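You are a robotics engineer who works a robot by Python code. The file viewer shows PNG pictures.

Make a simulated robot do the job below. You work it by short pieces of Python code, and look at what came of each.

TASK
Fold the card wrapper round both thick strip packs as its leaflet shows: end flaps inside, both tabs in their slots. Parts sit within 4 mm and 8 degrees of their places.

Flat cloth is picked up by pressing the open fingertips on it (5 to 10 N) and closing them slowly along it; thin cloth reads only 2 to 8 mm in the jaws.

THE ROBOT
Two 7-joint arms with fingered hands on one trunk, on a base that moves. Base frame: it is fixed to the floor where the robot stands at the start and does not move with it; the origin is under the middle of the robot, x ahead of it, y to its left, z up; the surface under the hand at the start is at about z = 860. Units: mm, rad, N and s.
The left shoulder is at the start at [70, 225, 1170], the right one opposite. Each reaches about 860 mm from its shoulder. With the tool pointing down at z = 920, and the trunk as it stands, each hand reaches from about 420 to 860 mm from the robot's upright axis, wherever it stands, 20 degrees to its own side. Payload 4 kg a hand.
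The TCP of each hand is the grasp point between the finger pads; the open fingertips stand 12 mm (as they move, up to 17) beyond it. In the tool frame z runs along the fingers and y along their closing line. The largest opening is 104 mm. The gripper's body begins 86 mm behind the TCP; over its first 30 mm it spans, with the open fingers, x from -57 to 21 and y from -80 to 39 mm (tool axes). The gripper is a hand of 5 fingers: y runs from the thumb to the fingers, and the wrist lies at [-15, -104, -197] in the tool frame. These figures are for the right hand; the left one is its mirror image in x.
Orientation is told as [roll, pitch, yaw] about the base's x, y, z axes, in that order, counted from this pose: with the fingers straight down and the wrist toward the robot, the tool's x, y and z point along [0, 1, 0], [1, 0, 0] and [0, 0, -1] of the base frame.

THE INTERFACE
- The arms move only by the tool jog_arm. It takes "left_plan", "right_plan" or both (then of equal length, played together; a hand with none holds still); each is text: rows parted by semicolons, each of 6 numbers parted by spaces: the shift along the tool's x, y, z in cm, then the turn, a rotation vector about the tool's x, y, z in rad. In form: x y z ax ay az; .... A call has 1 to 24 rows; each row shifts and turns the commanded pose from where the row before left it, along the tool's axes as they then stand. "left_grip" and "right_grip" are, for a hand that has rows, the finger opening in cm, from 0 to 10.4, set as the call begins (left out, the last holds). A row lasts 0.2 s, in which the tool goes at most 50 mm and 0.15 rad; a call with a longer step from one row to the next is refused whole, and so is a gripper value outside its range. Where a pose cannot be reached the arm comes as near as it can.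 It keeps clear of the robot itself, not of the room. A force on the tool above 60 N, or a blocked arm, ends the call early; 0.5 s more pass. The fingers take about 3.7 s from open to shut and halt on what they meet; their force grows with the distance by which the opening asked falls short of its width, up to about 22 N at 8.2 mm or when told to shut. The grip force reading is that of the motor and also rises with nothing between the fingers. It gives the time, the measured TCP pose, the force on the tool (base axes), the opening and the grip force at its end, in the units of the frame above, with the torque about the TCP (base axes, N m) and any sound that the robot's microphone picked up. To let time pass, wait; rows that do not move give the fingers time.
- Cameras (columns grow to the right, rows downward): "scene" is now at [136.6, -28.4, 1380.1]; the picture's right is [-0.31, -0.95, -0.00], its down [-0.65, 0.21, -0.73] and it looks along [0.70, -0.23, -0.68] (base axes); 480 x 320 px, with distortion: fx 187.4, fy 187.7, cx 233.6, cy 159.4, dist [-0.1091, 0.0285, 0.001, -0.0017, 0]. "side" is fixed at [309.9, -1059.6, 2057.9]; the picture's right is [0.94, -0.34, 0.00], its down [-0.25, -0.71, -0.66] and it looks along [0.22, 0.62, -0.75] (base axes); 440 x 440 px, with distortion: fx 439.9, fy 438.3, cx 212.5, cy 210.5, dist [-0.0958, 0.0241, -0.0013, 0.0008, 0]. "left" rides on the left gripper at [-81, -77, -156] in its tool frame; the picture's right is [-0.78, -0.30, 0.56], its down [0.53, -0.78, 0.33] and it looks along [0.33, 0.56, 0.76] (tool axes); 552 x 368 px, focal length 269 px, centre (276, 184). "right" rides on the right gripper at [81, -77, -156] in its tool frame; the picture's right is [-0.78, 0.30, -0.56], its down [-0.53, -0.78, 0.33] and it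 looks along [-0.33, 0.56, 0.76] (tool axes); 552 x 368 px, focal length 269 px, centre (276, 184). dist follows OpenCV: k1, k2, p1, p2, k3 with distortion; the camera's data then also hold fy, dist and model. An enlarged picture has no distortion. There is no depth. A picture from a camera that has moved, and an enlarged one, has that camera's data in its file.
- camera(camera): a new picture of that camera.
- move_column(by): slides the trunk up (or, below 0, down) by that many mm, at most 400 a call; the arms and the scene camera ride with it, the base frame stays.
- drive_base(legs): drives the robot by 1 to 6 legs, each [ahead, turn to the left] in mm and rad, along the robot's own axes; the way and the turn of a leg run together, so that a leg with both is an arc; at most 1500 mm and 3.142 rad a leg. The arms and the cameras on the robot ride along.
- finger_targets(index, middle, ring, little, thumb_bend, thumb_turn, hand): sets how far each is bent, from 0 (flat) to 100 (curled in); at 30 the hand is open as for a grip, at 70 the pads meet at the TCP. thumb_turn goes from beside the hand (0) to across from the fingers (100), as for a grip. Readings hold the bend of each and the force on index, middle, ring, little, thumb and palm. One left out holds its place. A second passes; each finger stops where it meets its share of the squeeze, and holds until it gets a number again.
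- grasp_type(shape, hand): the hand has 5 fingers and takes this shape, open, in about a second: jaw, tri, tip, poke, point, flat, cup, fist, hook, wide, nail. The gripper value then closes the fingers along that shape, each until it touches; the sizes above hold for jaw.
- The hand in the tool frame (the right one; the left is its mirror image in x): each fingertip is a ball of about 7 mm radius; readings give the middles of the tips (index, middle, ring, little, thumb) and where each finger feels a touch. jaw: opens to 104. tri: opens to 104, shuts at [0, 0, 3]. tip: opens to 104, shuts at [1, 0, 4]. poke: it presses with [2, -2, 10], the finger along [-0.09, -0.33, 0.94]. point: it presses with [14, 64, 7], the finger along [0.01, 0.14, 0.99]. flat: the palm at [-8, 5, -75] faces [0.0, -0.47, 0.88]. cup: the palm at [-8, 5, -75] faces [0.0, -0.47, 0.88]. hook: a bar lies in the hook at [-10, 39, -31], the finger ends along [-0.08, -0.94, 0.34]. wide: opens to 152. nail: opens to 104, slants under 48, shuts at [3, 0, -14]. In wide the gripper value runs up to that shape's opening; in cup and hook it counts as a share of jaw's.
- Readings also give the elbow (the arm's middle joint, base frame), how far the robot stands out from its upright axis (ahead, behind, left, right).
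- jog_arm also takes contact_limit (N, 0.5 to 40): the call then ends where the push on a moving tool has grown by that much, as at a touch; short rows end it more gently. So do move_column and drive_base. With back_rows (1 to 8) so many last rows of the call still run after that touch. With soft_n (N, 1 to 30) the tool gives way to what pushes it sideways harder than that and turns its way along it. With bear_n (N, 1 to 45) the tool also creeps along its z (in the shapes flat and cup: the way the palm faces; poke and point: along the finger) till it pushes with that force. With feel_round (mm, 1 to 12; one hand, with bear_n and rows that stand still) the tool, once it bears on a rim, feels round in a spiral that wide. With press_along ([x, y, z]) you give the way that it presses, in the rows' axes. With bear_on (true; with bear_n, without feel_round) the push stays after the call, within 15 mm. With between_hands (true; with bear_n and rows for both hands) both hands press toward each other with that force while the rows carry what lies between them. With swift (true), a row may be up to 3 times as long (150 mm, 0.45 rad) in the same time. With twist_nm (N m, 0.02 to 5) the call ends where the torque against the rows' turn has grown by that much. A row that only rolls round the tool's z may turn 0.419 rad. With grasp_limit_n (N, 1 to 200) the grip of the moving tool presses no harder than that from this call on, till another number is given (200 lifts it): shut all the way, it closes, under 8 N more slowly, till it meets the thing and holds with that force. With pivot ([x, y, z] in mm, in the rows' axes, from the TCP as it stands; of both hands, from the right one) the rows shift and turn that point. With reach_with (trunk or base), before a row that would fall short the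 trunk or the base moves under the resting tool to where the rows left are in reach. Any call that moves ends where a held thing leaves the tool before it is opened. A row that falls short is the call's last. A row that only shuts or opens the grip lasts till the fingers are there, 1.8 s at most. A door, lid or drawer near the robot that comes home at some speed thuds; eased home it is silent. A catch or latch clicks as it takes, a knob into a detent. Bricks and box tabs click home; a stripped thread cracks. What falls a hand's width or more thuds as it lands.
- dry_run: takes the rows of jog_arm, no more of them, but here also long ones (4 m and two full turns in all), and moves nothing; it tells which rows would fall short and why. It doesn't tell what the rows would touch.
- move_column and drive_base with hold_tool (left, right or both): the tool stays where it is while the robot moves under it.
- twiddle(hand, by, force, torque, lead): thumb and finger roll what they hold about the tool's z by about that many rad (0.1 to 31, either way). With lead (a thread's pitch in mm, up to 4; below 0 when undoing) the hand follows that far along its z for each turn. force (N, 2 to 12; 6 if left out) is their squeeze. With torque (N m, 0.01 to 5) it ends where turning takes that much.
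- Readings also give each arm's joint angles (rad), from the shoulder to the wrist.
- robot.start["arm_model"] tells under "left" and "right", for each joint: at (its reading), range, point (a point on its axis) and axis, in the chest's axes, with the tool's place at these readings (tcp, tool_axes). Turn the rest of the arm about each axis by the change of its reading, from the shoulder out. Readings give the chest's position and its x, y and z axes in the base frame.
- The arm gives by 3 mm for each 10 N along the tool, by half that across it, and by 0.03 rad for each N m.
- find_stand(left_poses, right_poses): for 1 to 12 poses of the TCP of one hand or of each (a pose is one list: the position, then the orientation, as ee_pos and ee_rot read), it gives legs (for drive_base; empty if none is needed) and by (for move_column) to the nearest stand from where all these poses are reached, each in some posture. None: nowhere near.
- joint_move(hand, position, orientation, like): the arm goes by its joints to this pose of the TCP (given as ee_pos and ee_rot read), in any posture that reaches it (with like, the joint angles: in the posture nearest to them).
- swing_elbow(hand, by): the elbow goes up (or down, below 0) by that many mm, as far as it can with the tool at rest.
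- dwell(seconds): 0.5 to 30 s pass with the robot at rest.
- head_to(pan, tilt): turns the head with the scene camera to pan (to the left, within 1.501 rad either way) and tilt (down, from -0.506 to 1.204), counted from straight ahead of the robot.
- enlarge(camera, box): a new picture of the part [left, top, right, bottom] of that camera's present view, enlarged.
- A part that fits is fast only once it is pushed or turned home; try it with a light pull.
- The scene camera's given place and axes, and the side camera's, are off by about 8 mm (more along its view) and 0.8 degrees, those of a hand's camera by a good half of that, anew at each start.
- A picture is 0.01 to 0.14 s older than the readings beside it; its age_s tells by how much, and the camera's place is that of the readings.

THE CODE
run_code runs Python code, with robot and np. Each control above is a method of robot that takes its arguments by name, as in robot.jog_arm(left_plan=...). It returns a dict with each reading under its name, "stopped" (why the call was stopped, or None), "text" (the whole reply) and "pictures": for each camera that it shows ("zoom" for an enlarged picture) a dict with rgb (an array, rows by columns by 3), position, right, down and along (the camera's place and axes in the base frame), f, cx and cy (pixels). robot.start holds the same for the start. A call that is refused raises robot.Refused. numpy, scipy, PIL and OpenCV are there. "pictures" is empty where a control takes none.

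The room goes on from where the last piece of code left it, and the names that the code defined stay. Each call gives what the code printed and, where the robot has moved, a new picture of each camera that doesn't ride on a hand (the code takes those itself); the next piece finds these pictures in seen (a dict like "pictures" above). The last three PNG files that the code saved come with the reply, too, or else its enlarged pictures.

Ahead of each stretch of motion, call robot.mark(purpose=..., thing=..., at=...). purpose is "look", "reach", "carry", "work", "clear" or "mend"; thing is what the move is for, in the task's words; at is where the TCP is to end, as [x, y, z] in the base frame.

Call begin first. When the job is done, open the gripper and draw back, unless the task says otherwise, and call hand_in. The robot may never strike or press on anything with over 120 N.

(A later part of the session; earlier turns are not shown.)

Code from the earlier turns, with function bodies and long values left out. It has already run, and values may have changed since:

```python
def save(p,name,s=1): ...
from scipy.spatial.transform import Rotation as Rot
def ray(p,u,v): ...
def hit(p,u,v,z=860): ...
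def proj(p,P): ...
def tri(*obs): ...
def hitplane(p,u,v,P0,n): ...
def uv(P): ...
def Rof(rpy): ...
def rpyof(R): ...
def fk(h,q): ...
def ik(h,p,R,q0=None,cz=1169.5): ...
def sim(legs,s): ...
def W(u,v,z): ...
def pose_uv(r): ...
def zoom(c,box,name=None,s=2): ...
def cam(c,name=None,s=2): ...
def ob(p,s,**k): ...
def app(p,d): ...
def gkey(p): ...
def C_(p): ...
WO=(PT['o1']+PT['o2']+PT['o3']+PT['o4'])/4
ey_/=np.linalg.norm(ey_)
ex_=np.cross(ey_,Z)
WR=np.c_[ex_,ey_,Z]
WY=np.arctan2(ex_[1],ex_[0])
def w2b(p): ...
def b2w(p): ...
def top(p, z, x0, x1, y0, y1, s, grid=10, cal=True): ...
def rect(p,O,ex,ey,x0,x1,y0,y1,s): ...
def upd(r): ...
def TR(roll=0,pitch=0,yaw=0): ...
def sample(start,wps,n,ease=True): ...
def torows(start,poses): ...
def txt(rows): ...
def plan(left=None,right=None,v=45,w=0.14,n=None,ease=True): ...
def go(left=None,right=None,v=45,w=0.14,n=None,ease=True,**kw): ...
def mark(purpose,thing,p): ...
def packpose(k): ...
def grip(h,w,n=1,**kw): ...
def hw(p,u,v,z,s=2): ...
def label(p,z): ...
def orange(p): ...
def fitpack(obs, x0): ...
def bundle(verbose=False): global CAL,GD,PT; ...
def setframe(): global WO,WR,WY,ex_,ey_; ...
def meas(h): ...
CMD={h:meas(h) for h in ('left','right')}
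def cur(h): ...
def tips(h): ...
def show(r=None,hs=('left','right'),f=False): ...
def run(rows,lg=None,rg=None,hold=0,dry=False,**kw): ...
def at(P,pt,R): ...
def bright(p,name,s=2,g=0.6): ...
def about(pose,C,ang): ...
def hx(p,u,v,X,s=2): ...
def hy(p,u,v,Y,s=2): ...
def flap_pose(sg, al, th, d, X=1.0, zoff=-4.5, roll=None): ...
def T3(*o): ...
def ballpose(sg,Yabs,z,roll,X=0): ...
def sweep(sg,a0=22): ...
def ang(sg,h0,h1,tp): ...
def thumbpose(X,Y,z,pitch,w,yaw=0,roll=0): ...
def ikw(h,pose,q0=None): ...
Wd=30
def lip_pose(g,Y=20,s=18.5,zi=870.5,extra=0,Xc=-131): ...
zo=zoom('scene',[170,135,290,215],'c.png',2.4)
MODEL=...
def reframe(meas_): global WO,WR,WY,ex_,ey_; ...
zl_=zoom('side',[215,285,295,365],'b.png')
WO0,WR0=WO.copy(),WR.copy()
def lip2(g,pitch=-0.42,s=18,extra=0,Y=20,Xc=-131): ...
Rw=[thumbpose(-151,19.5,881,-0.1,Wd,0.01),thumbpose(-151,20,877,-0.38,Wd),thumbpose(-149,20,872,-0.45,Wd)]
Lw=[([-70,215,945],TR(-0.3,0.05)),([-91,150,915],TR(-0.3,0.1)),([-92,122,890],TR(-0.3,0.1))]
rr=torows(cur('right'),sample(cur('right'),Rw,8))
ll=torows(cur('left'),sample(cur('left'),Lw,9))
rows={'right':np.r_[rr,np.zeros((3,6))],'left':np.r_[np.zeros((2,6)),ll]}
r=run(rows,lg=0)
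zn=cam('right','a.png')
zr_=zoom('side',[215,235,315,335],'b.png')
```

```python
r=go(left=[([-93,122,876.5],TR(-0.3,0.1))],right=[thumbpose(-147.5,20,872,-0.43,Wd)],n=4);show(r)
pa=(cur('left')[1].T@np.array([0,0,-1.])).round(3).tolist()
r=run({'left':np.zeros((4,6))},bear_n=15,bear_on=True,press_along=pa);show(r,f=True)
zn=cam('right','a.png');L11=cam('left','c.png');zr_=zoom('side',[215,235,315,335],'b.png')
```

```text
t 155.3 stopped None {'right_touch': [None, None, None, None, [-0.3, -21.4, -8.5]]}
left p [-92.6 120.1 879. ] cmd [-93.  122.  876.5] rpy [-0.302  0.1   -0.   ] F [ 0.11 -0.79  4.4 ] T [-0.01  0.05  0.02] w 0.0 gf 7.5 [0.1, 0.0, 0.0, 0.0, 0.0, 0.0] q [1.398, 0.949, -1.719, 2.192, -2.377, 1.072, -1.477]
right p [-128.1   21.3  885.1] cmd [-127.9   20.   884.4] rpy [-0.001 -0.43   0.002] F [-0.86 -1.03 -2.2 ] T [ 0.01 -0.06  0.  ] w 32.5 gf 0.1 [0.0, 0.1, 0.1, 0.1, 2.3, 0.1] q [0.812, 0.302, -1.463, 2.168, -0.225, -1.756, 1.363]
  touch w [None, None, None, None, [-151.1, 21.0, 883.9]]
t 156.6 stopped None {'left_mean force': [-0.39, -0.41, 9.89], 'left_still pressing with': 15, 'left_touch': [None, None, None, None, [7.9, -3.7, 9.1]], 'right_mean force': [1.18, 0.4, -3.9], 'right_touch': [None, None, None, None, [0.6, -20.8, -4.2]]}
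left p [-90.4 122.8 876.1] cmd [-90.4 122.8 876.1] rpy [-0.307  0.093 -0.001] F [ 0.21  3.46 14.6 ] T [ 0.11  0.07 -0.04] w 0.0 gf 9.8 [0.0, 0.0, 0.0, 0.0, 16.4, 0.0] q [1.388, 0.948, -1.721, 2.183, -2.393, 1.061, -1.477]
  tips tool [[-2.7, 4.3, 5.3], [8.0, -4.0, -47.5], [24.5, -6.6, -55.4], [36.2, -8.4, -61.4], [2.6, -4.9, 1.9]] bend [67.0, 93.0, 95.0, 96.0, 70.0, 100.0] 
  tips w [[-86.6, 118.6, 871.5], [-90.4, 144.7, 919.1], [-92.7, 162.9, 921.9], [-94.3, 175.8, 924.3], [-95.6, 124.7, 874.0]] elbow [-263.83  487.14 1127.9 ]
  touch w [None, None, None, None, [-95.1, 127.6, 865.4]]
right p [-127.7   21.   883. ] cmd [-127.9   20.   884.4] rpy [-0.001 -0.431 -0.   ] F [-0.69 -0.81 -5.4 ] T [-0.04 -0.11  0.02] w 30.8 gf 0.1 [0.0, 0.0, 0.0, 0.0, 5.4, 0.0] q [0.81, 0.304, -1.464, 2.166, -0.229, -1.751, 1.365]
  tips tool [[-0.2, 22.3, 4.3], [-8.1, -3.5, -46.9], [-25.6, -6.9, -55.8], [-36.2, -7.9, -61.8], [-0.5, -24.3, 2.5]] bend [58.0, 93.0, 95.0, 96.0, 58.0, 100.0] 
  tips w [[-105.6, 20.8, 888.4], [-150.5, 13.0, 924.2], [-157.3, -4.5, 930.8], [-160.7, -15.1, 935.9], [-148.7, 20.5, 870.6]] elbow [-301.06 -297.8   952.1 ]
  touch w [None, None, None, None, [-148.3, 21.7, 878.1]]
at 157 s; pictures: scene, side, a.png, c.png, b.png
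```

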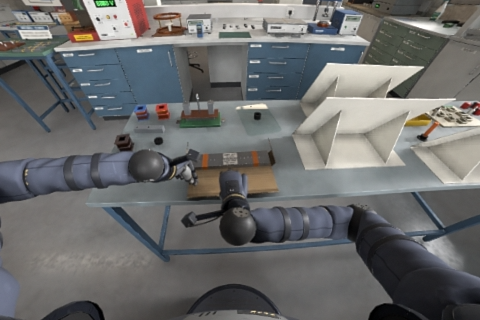

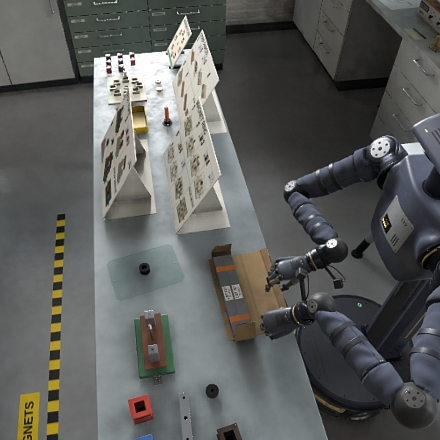

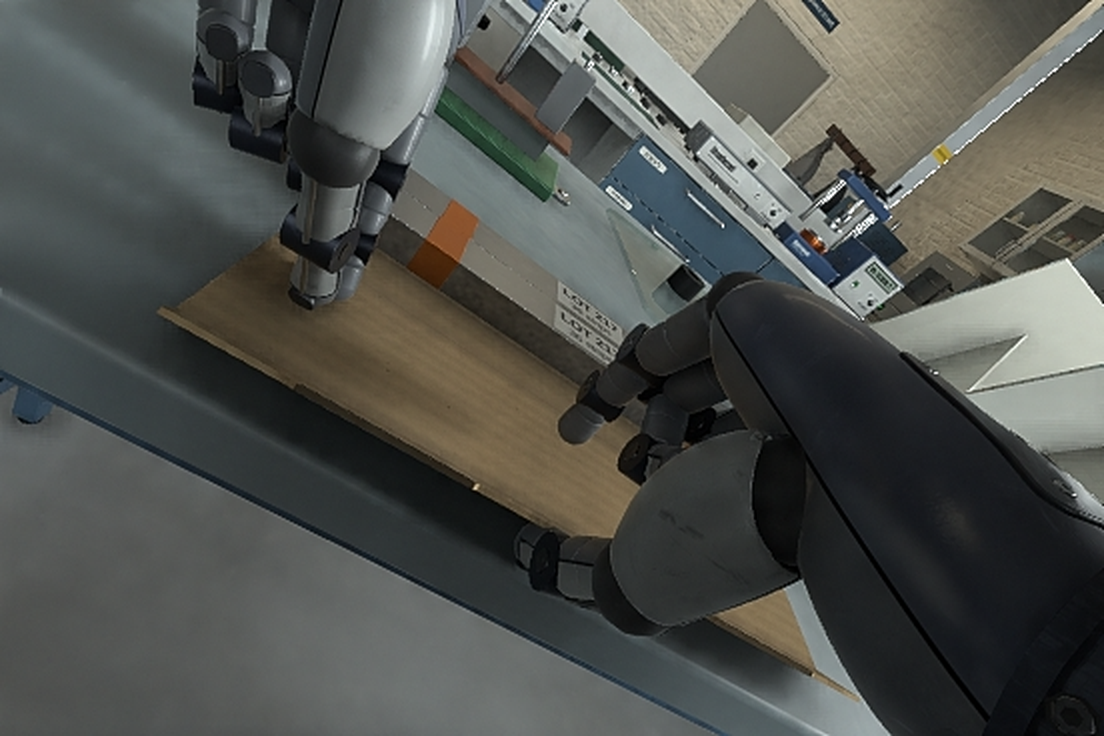

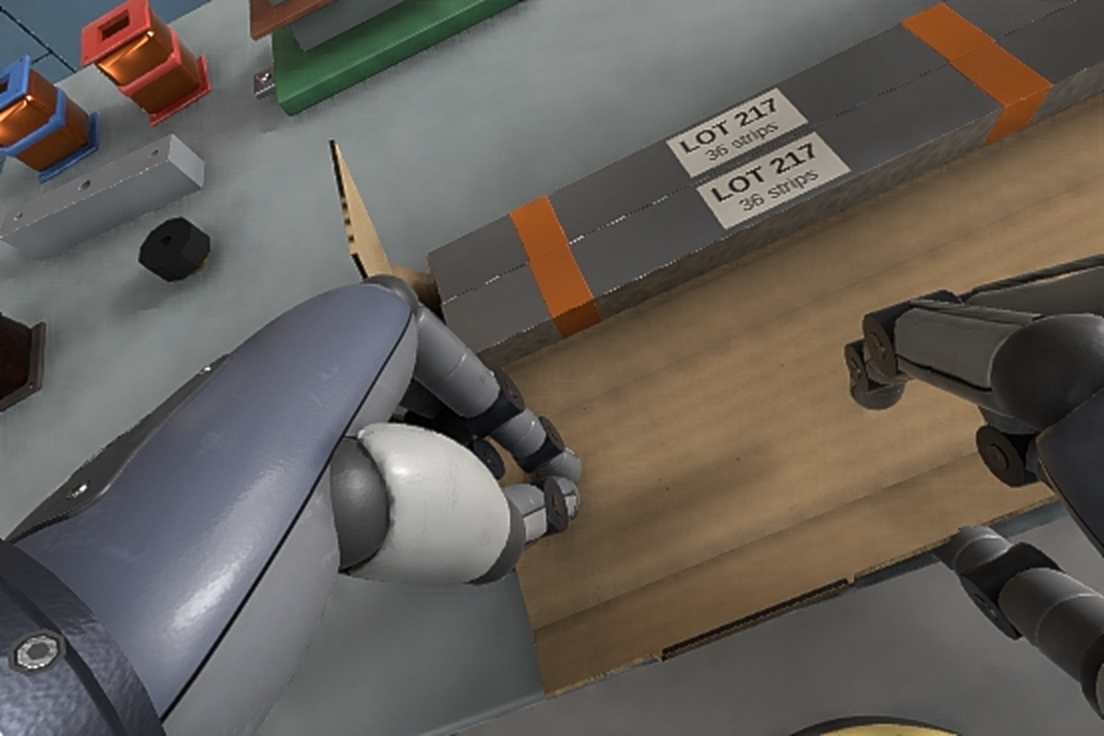

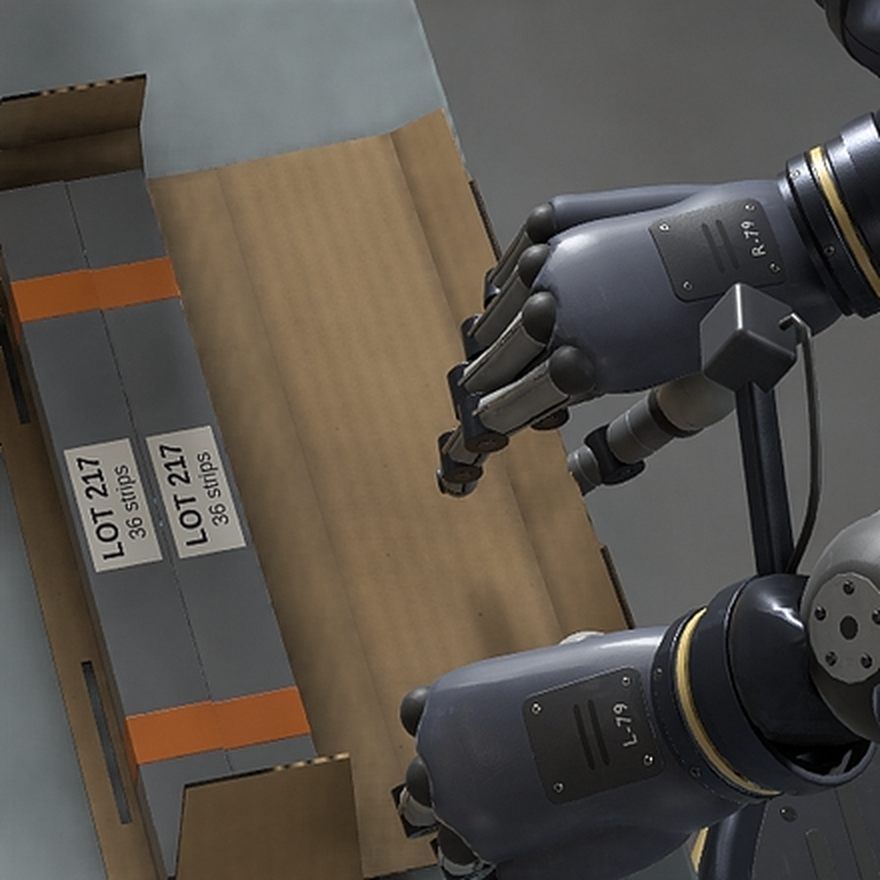

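```python
print(cur('right'), meas('right'))
print(tips('right'))
print(tips('left'))
for g in [40,60,75,90,105,120,135]:
    p,R=lip2(g,pitch=-0.42,s=18,extra=2.5,Y=20,Xc=-131)
    print(g,np.round(p,1))
pr=cam('right','r.png'); pl=cam('left','l.png'); z=zoom('scene',[170,135,290,215],'z.png',1)
```

```text
(array([-127.89,   20.  ,  884.41]), array([[ 0.  ,  0.91,  0.42],
       [ 1.  ,  0.  , -0.  ],
       [ 0.  ,  0.42, -0.91]])) (array([-127.67,   21.05,  883.  ]), array([[ 0.  ,  0.91,  0.42],
       [ 1.  , -0.  , -0.  ],
       [-0.  ,  0.42, -0.91]]))
[[-105.62   20.84  888.41]
 [-150.45   13.    924.16]
 [-157.27   -4.49  930.84]
 [-160.69  -15.09  935.88]
 [-148.71   20.55  870.58]]
[[-86.56 118.58 871.48]
 [-90.42 144.74 919.15]
 [-92.75 162.86 921.92]
 [-94.32 175.83 924.26]
 [-95.56 124.67 873.97]]
40 [-129.3   20.   879.6]
60 [-125.9   20.   885.3]
75 [-122.2   20.   888.7]
90 [-117.8   20.   891. ]
105 [-112.9   20.   892.1]
120 [-107.9   20.   891.9]
135 [-103.2   20.   890.4]
at 157 s; pictures: r.png, l.png, z.png
```

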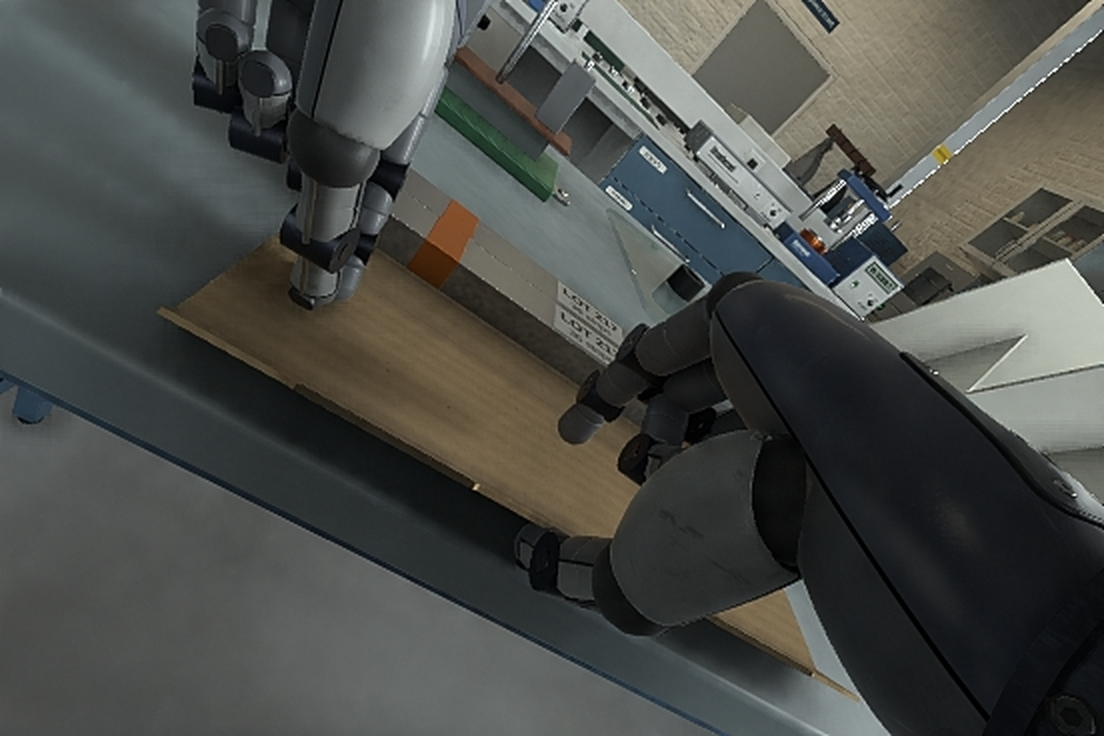

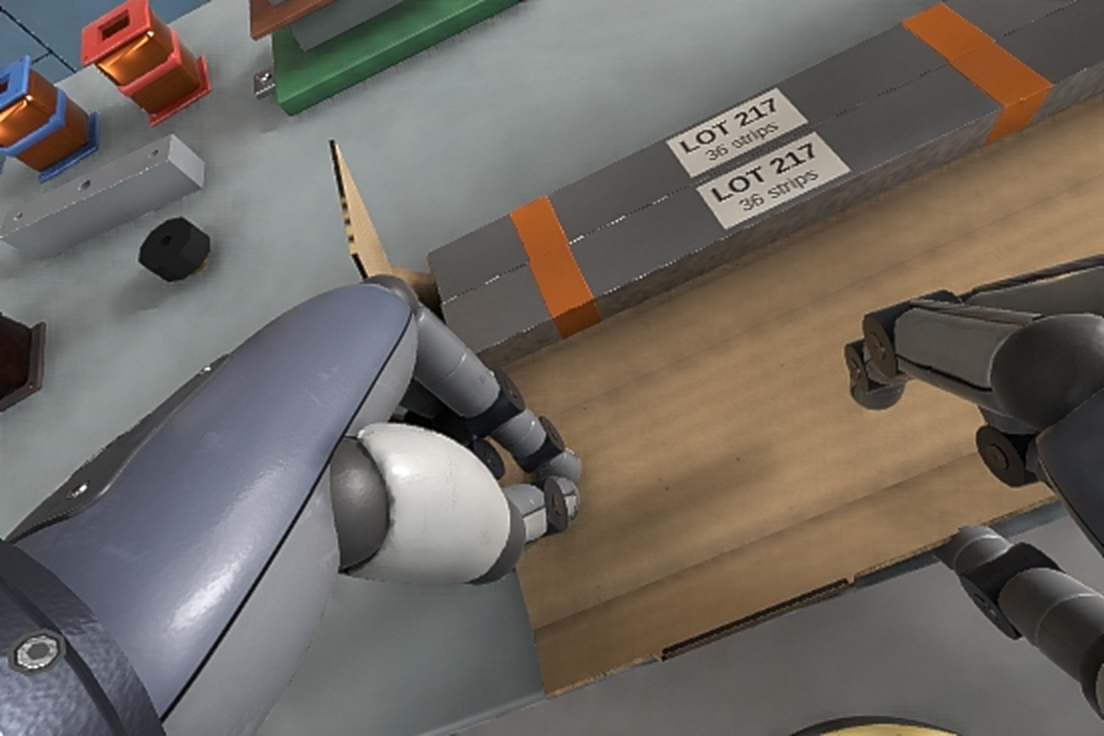

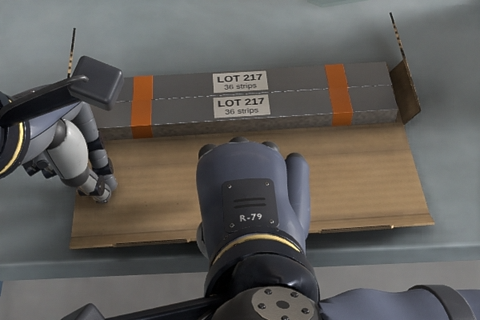

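```python
wps=[lip2(g,extra=2.5) for g in [62,75,90,102]]
mark('work','cover lip',wps[-1][0])
r=go(right=wps,n=8); show(r,f=True)
pr=cam('right','r.png'); pl=cam('left','l.png'); z=zoom('scene',[170,135,290,215],'z.png',2)
```

```text
t 158.8 stopped None {'left_still pressing with': 15, 'left_touch': [None, None, None, None, [7.0, 3.9, -4.7]], 'right_touch': [None, None, None, None, [1.3, -18.0, 2.0]]}
left p [-93.1 118.9 873.4] cmd [-90.4 122.8 876.1] rpy [-0.305  0.088 -0.005] F [-2.84 -2.73 16.3 ] T [ 0.18 -0.1   0.  ] w 3.3 gf 16.1 [0.0, 0.0, 0.1, 0.0, 27.3, 0.0] q [1.381, 0.941, -1.723, 2.185, -2.409, 1.063, -1.466]
  tips tool [[-5.1, -12.3, -5.0], [8.7, -2.0, -58.5], [24.9, -4.1, -66.0], [37.2, -4.8, -71.4], [6.4, 5.9, -5.1]] bend [77.0, 100.0, 100.0, 100.0, 74.0, 100.0] 
  tips w [[-104.8, 115.6, 880.8], [-90.3, 144.8, 926.6], [-92.1, 162.5, 929.0], [-92.6, 175.9, 930.5], [-86.9, 126.5, 875.8]] elbow [-259.53  486.74 1126.  ]
  touch w [None, None, None, None, [-89.0, 127.0, 875.4]]
right p [-116.    19.9  891.8] cmd [-113.9   20.   892. ] rpy [ 0.001 -0.427  0.001] F [-6.99  1.52 -6.4 ] T [-0.02 -0.03  0.  ] w 30.0 gf 0.0 [0.0, 0.0, 0.0, 0.0, 8.7, 0.0] q [0.829, 0.298, -1.424, 2.147, -0.185, -1.735, 1.34]
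  tips tool [[-0.2, 22.3, 4.3], [-8.1, -3.5, -46.9], [-25.6, -6.9, -55.8], [-36.2, -7.9, -61.8], [1.0, -23.1, 3.4]] bend [58.0, 93.0, 95.0, 96.0, 59.0, 100.0] 
  tips w [[-93.9, 19.7, 897.1], [-138.6, 11.7, 933.0], [-145.3, -5.8, 939.7], [-148.7, -16.4, 944.7], [-135.6, 20.9, 879.1]] elbow [-293.48 -295.7   953.8 ]
  touch w [None, None, None, None, [-131.5, 21.2, 882.5]]
at 159 s; pictures: scene, side, r.png, l.png, z.png
```

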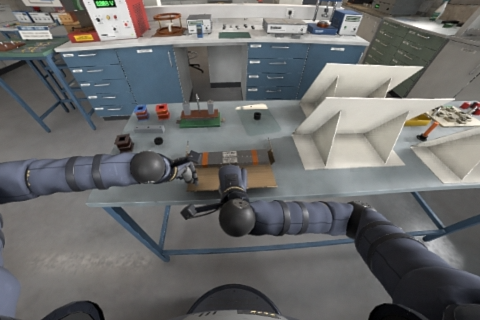

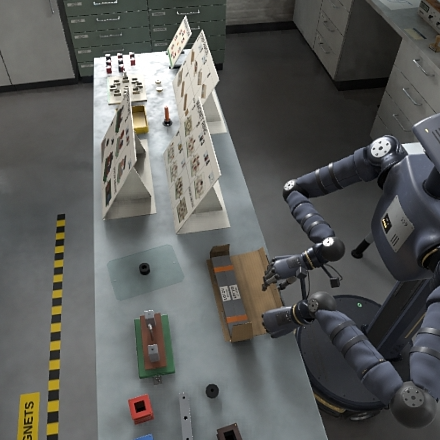

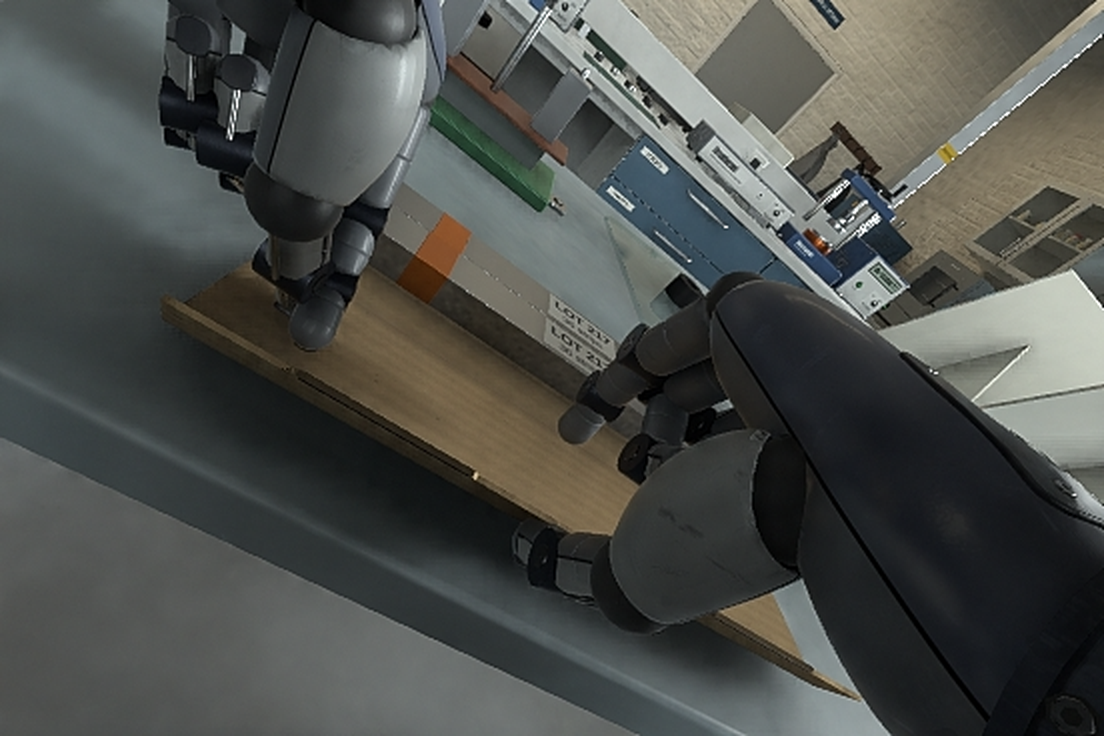

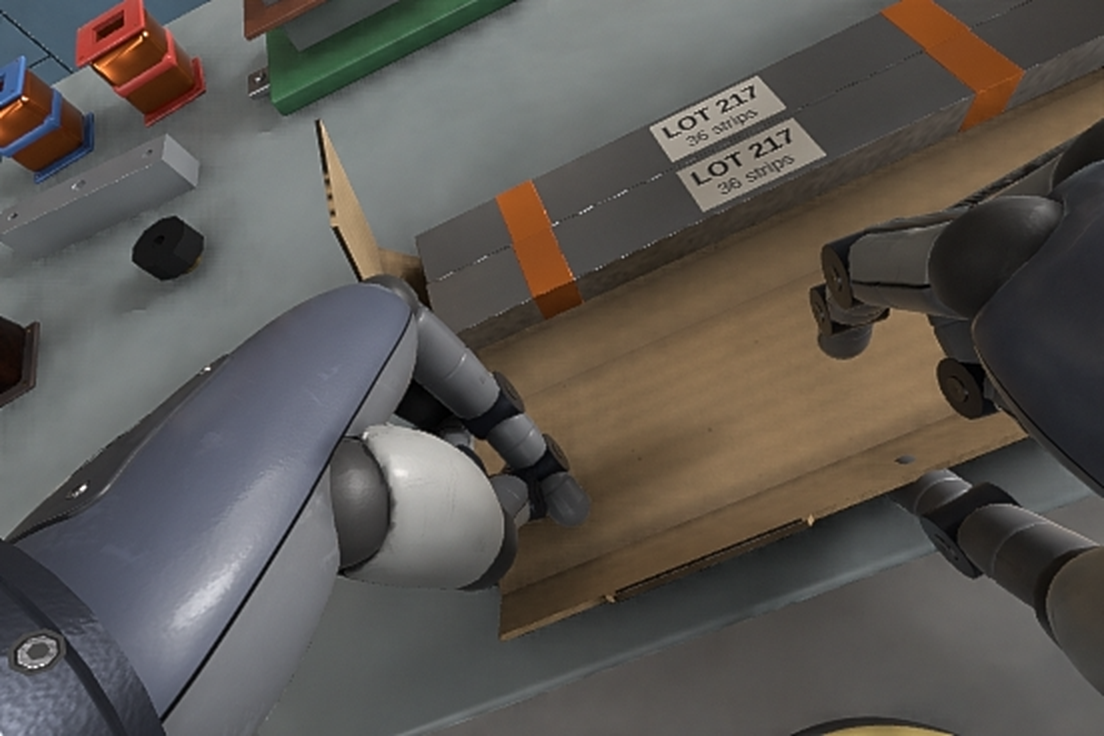

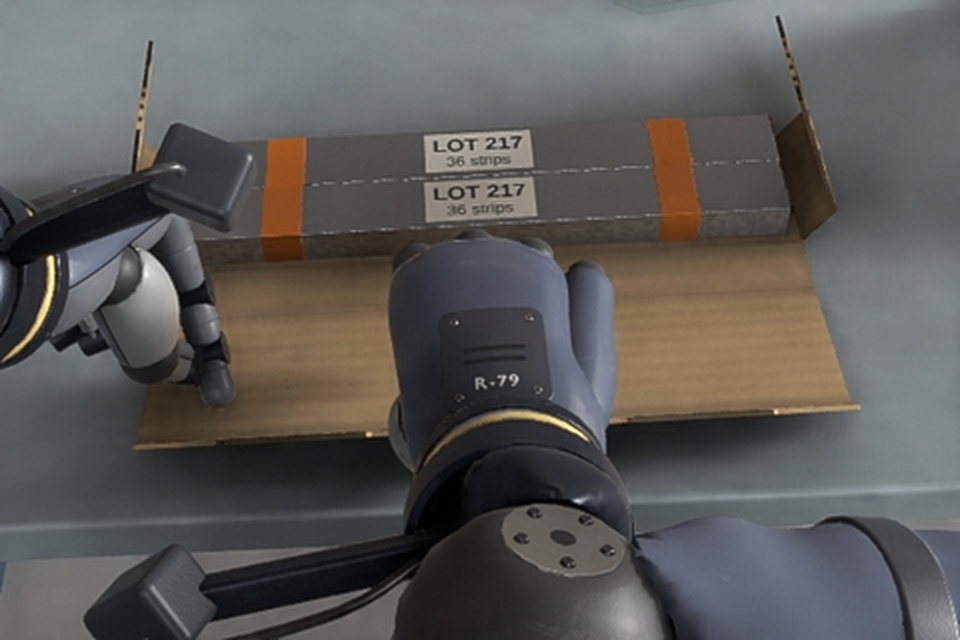

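```python
print(MODEL)
s1=zoom('side',[200,235,280,315],'s1.png',2); s2=zoom('side',[215,285,295,365],'s2.png',2)
zl=zoom('left',[200,200,440,360],'zl.png',2)
```

```text
{'bnl': (45.5, -146.2), 'bnr': (45.5, 146), 'il': (-33.3, -146.3), 'ir': (-33.3, 146.1), 's1': (37.3, 110.5), 's2': (37.3, 48.3), 's3': (37.3, -48.3), 's4': (37.3, -110.3)}
at 159 s; pictures: s1.png, s2.png, zl.png
```

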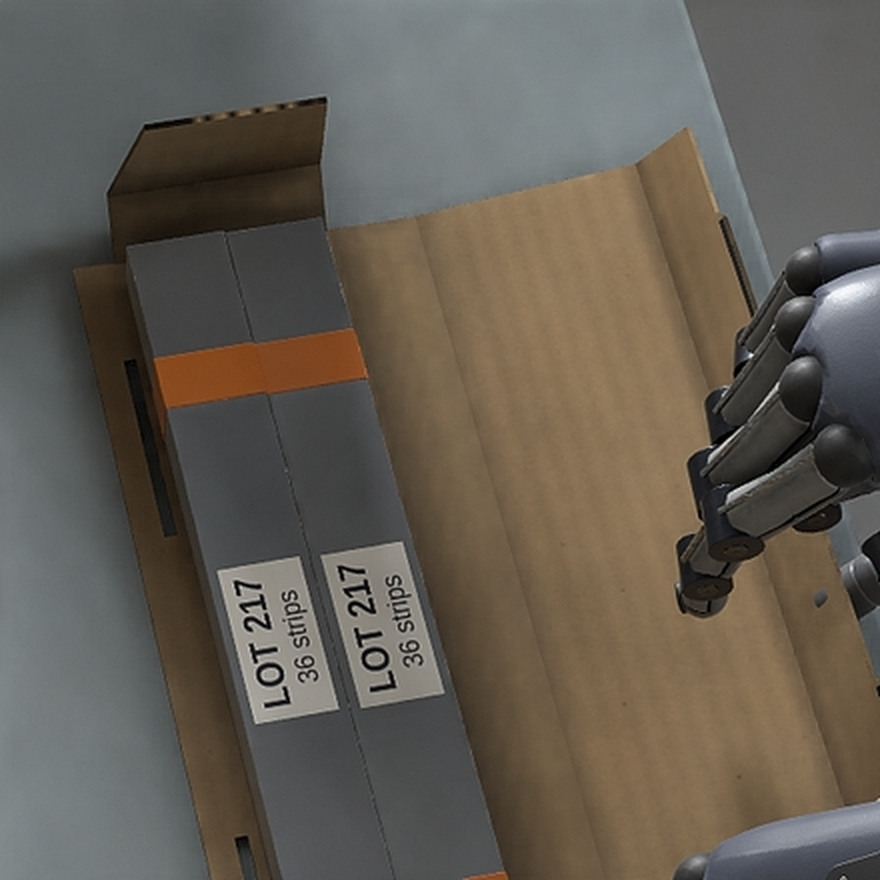

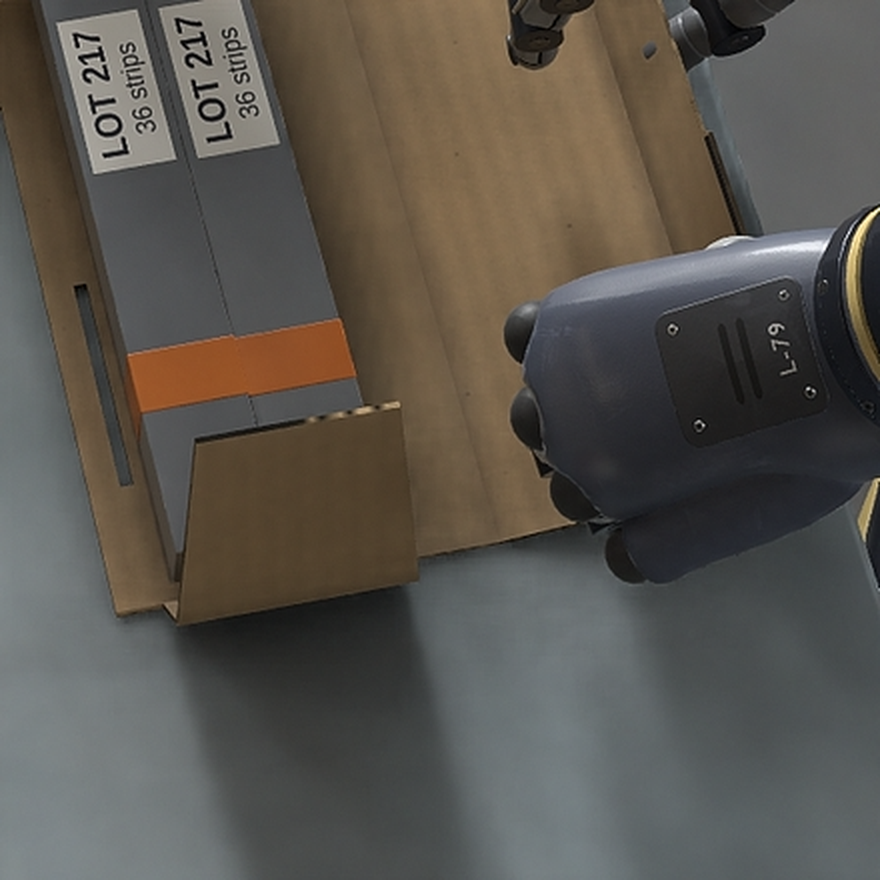

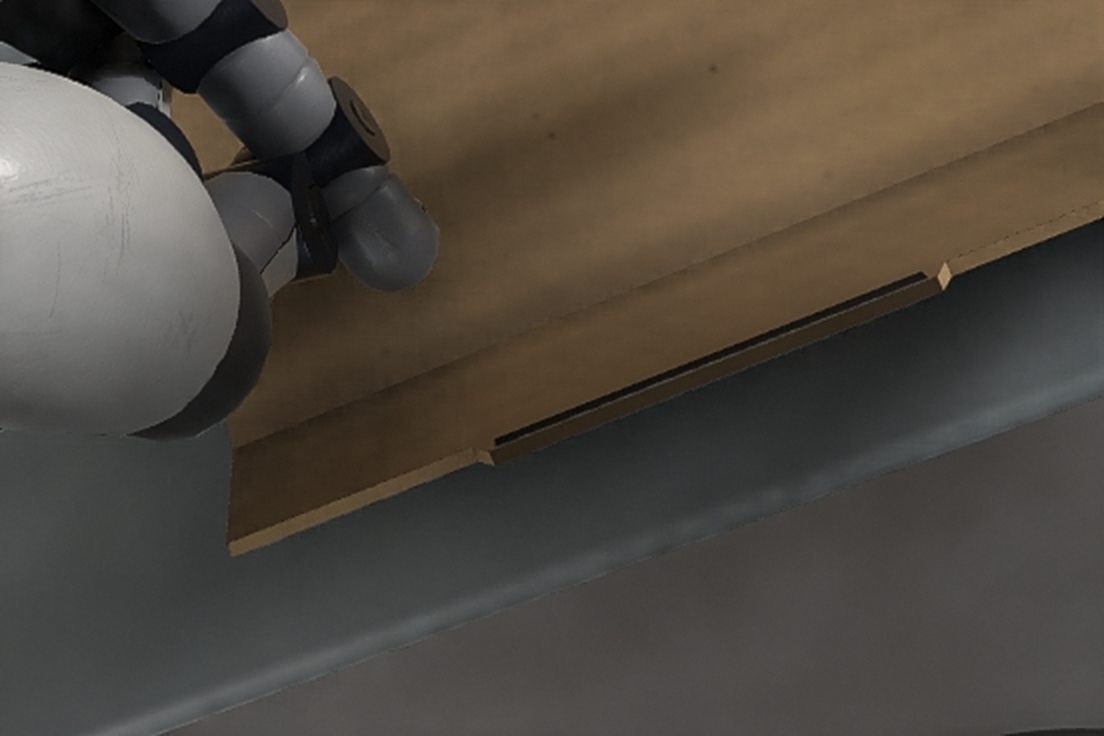

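```python
m=[('bnl',hw(s1,74,268,861.5)),('s4',hw(s1,125,361,861.5)),('s3',hw(s1,163,537,861.5)),('s2',hw(s2,74,286,861.5)),('s1',hw(s2,120,487,861.5)),('bnr',hw(s2,116,612,861.5))]
for n,p in m: print(n,p.round(1))
reframe(m)
for nm,u,v in [('h0',338,229),('h1',418,215),('h2',634,164),('lipend',686,128)]:
    print(nm,hy(s1,u,v,-146).round(1))
print('left end: crease',hy(zl,232,450,146).round(1),'lipend',hy(zl,229,544,146).round(1))
print('right cam: lipend L',hy(pr,163,300,146).round(1), 'R', hy(pr,857,697,-146).round(1))
print(T3((s1,2,688,128),(z,2,860,407)), T3((zl,2,230,549),(z,2,135,446)))
print('packs',[hw(s1,u,v,879.5).round(1) for u,v in [(126,246),(224,231),(322,217)]])
show(None,f=True)
```

```text
bnl [  51.3 -147.1  861.5]
s4 [  43.  -111.2  861.5]
s3 [ 44.7 -49.7 861.5]
s2 [ 45.4  48.5 861.5]
s1 [ 46.4 110.1 861.5]
bnr [ 55.6 144.8 861.5]
shift [ 7.7  -0.18  0.  ] turn -0.0147 res [0.2 0.4 0.8 1.  0.4 0.4]
h0 [ -36.2 -146.   860.2]
h1 [ -61.3 -146.   860.8]
h2 [-128.8 -146.   869.7]
lipend [-143.9 -146.   884.4]
left end: crease [-129.8  146.   869.9] lipend [-142.2  146.   880.3]
right cam: lipend L [-131.5  146.   879.2] R [-138.  -146.   887.3]
(array([-143.2, -142.3,  889. ]), [0.3, 0.3]) (array([-143.9,  142. ,  890.3]), [0.4, 0.4])
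packs [array([  31.1, -139. ,  879.5]), array([   1.2, -138.7,  879.5]), array([ -28.8, -138.2,  879.5])]
left p [-102.6  117.6  873.4] cmd [-99.9 121.5 876.1] rpy [-0.305  0.088  0.01 ] F [-2.8  -2.77 16.3 ] T [ 0.18 -0.09  0.  ] w 3.3 gf 16.1 [0.0, 0.0, 0.1, 0.0, 27.3, 0.0] q [1.381, 0.941, -1.723, 2.185, -2.409, 1.063, -1.466]
  tips tool [[-5.1, -12.3, -5.0], [8.7, -2.0, -58.5], [24.9, -4.1, -66.0], [37.2, -4.8, -71.4], [6.4, 5.9, -5.1]] bend [77.0, 100.0, 100.0, 100.0, 74.0, 100.0] 
  tips w [[-114.2, 114.2, 880.8], [-100.1, 143.5, 926.6], [-102.2, 161.2, 929.0], [-102.9, 174.6, 930.5], [-96.5, 125.3, 875.8]] elbow [-274.36  482.95 1126.  ]
right p [-124.    18.3  891.8] cmd [-121.9   18.4  892. ] rpy [ 0.001 -0.427  0.016] F [-7.01  1.42 -6.4 ] T [-0.02 -0.03  0.  ] w 30.0 gf 0.0 [0.0, 0.0, 0.0, 0.0, 8.7, 0.0] q [0.829, 0.298, -1.424, 2.147, -0.185, -1.735, 1.34]
  tips tool [[-0.2, 22.3, 4.3], [-8.1, -3.5, -46.9], [-25.6, -6.9, -55.8], [-36.2, -7.9, -61.8], [1.0, -23.1, 3.4]] bend [58.0, 93.0, 95.0, 96.0, 59.0, 100.0] 
  tips w [[-101.9, 18.4, 897.1], [-146.5, 9.8, 933.0], [-153.0, -7.8, 939.7], [-156.2, -18.5, 944.7], [-143.6, 19.0, 879.1]] elbow [-296.81 -299.91  953.8 ]
at 159 s; pictures: none, as the robot has not moved
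```

```python
p,R=meas('left'); CMD['left']=(p,R)
mark('work','cover lip',p+[-2,0,-6])
r=go(left=[(p+[-2,0,0],R)],n=3,hold=3,bear_n=24,bear_on=True,press_along=list(map(float,R.T@[0,0,-1]))); show(r,f=True)
pr=cam('right','r.png'); pl=cam('left','l.png'); s1=zoom('side',[200,235,280,315],'s1.png',2)
```

```text
t 160.6 stopped None {'left_mean force': [-3.59, -2.61, 23.59], 'left_still pressing with': 24, 'left_touch': [None, None, None, None, [10.1, 5.1, 5.9]], 'right_mean force': [3.7, -0.68, -2.45], 'right_touch': [None, None, None, None, [-1.4, -14.2, 4.6]]}
left p [-99.6 119.7 871.8] cmd [-99.6 119.7 871.8] rpy [-0.302  0.079  0.016] F [ 3.43  3.89 24.3 ] T [ 0.23 -0.14 -0.03] w 5.8 gf 2.5 [0.0, 0.0, 0.0, 0.1, 26.2, 0.0] q [1.374, 0.946, -1.723, 2.185, -2.426, 1.065, -1.463]
  tips tool [[-7.4, 3.7, -0.2], [9.1, -2.7, -55.9], [25.3, -6.3, -61.3], [36.7, -6.7, -67.0], [4.6, 6.2, 0.6]] bend [72.0, 99.0, 99.0, 100.0, 72.0, 100.0] 
  tips w [[-95.6, 112.8, 873.9], [-98.6, 145.1, 922.5], [-102.5, 162.1, 923.1], [-102.9, 174.7, 925.2], [-93.6, 124.0, 869.4]] elbow [-274.67  483.   1125.5 ]
  touch w [None, None, None, None, [-95.3, 127.7, 862.8]]
right p [-121.    18.4  892.9] cmd [-121.9   18.4  892. ] rpy [ 0.002 -0.429  0.014] F [-3.34 -0.63 -2.2 ] T [-0.    0.02  0.01] w 29.8 gf 0.0 [0.0, 0.1, 0.1, 0.1, 3.6, 0.1] q [0.831, 0.298, -1.422, 2.145, -0.185, -1.733, 1.34]
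  tips tool [[-0.2, 22.3, 4.3], [-8.1, -3.5, -46.9], [-25.6, -6.9, -55.8], [-36.2, -7.9, -61.8], [-0.7, -20.0, 1.5]] bend [58.0, 93.0, 95.0, 96.0, 59.0, 100.0] 
  tips w [[-98.9, 18.5, 898.3], [-143.5, 9.9, 934.1], [-150.1, -7.7, 940.7], [-153.3, -18.3, 945.7], [-138.5, 17.5, 883.2]] elbow [-295.68 -301.96  955.4 ]
  touch w [None, None, None, None, [-131.9, 16.9, 882.8]]
at 161 s; pictures: scene, side, r.png, l.png, s1.png
```

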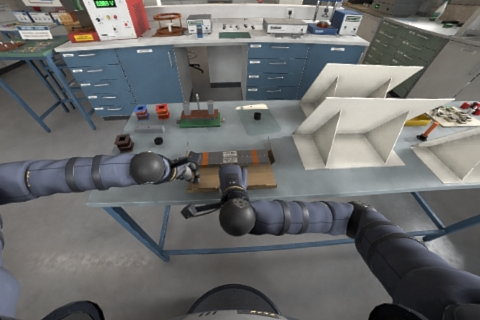

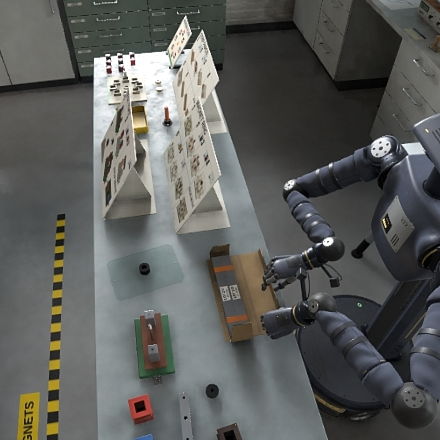

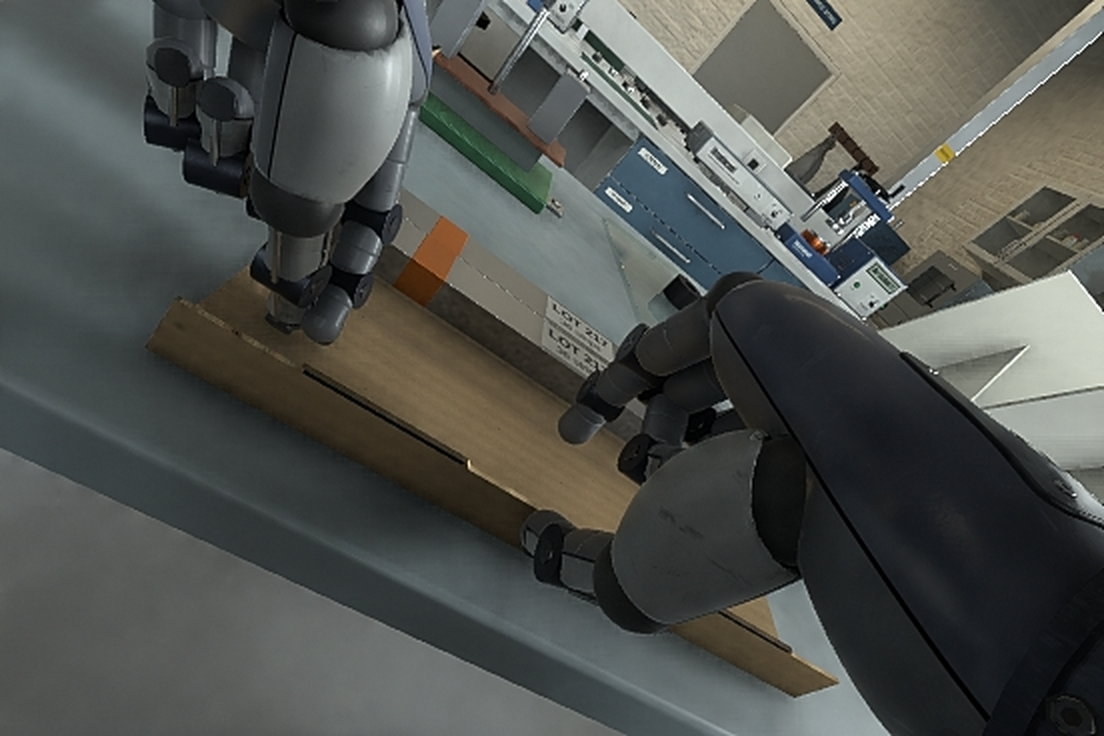

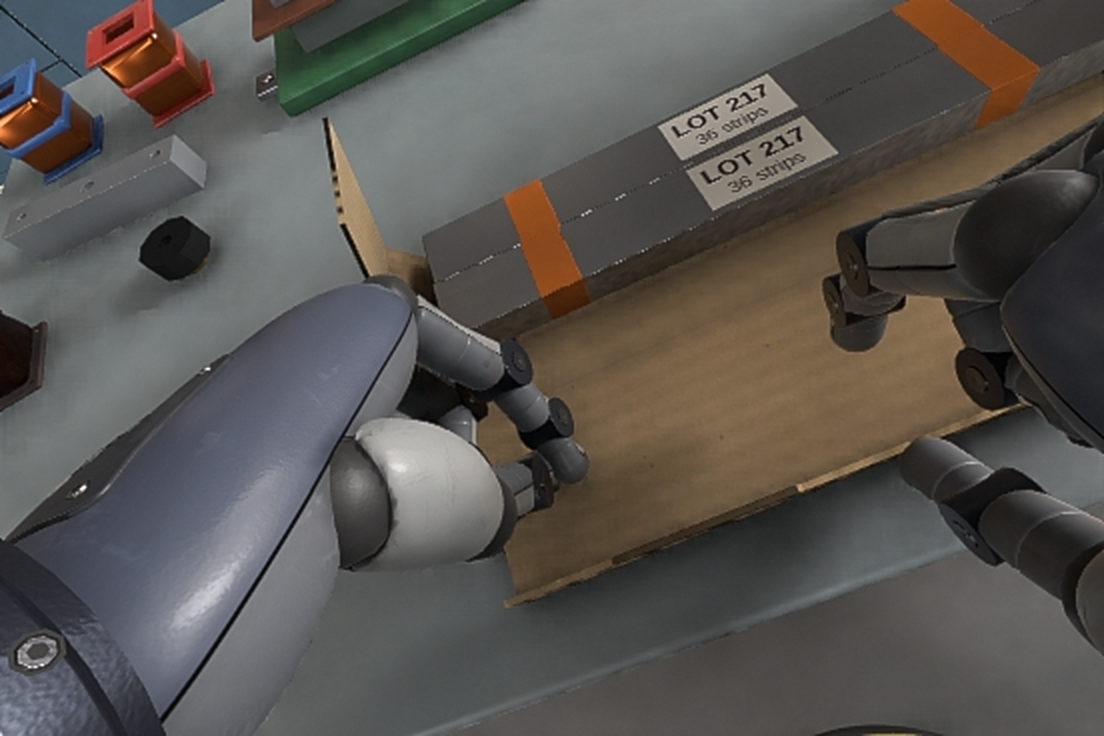

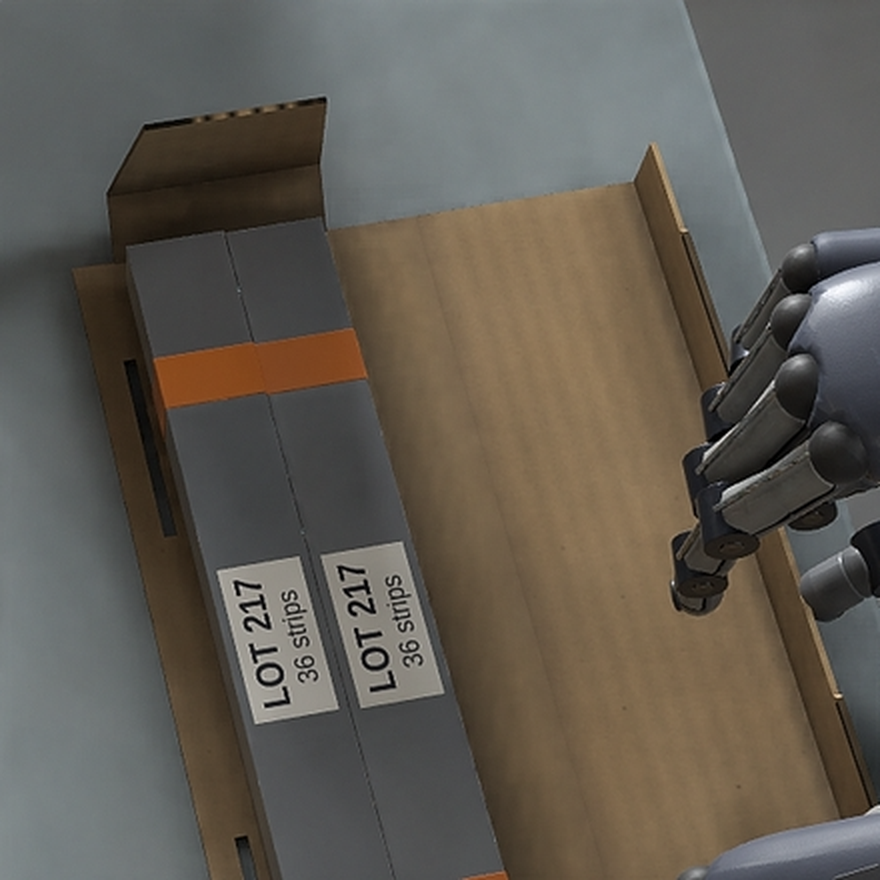

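```python
wps=[lip2(g,s=s,extra=3) for g,s in [(98,16.5),(110,16),(122,16),(134,16.5)]]
mark('work','cover lip',wps[-1][0])
r=go(right=wps,n=7,contact_limit=8); show(r,f=True)
pr=cam('right','r.png'); pl=cam('left','l.png'); s1=zoom('side',[200,235,280,315],'s1.png',2)
```

```text
t 162.5 stopped None {'left_still pressing with': 24, 'left_touch': [None, None, None, None, [10.0, 4.5, 6.3]], 'right_touch': [None, None, None, None, [-0.5, -20.9, 8.4]]}
left p [-99.6 119.6 871.8] cmd [-99.6 119.7 871.8] rpy [-0.302  0.079  0.016] F [ 3.53  3.9  23.2 ] T [ 0.24 -0.15 -0.02] w 5.8 gf 3.2 [0.0, 0.0, 0.1, 0.1, 25.2, 0.0] q [1.374, 0.946, -1.723, 2.183, -2.426, 1.063, -1.463]
  tips tool [[-7.4, 3.7, -0.2], [9.1, -2.7, -55.9], [25.3, -6.3, -61.3], [36.7, -6.7, -67.0], [4.0, 5.8, -0.8]] bend [72.0, 99.0, 99.0, 100.0, 72.0, 100.0] 
  tips w [[-95.7, 112.7, 873.9], [-98.7, 144.9, 922.5], [-102.6, 162.0, 923.1], [-103.0, 174.5, 925.2], [-94.0, 123.8, 870.9]] elbow [-274.67  483.   1125.5 ]
  touch w [None, None, None, None, [-96.0, 127.3, 862.5]]
right p [-105.6   21.   893.3] cmd [-104.2   20.   889.1] rpy [ 0.004 -0.424 -0.003] F [-4.05 -2.57  1.5 ] T [-0.03  0.12 -0.01] w 30.5 gf 0.1 [0.0, 0.0, 0.1, 0.0, 5.2, 0.0] q [0.84, 0.284, -1.393, 2.093, -0.166, -1.705, 1.333]
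  tips tool [[-0.2, 22.3, 4.3], [-8.1, -3.5, -46.9], [-25.6, -6.9, -55.8], [-36.2, -7.9, -61.8], [-1.2, -25.3, 3.6]] bend [58.0, 93.0, 95.0, 96.0, 58.0, 100.0] 
  tips w [[-83.5, 20.7, 898.6], [-128.1, 12.8, 934.6], [-134.9, -4.7, 941.2], [-138.3, -15.4, 946.2], [-127.2, 19.9, 879.6]] elbow [-294.78 -296.75  956.7 ]
  touch w [None, None, None, None, [-121.2, 20.6, 877.0]]
at 162 s; pictures: scene, side, r.png, l.png, s1.png
```

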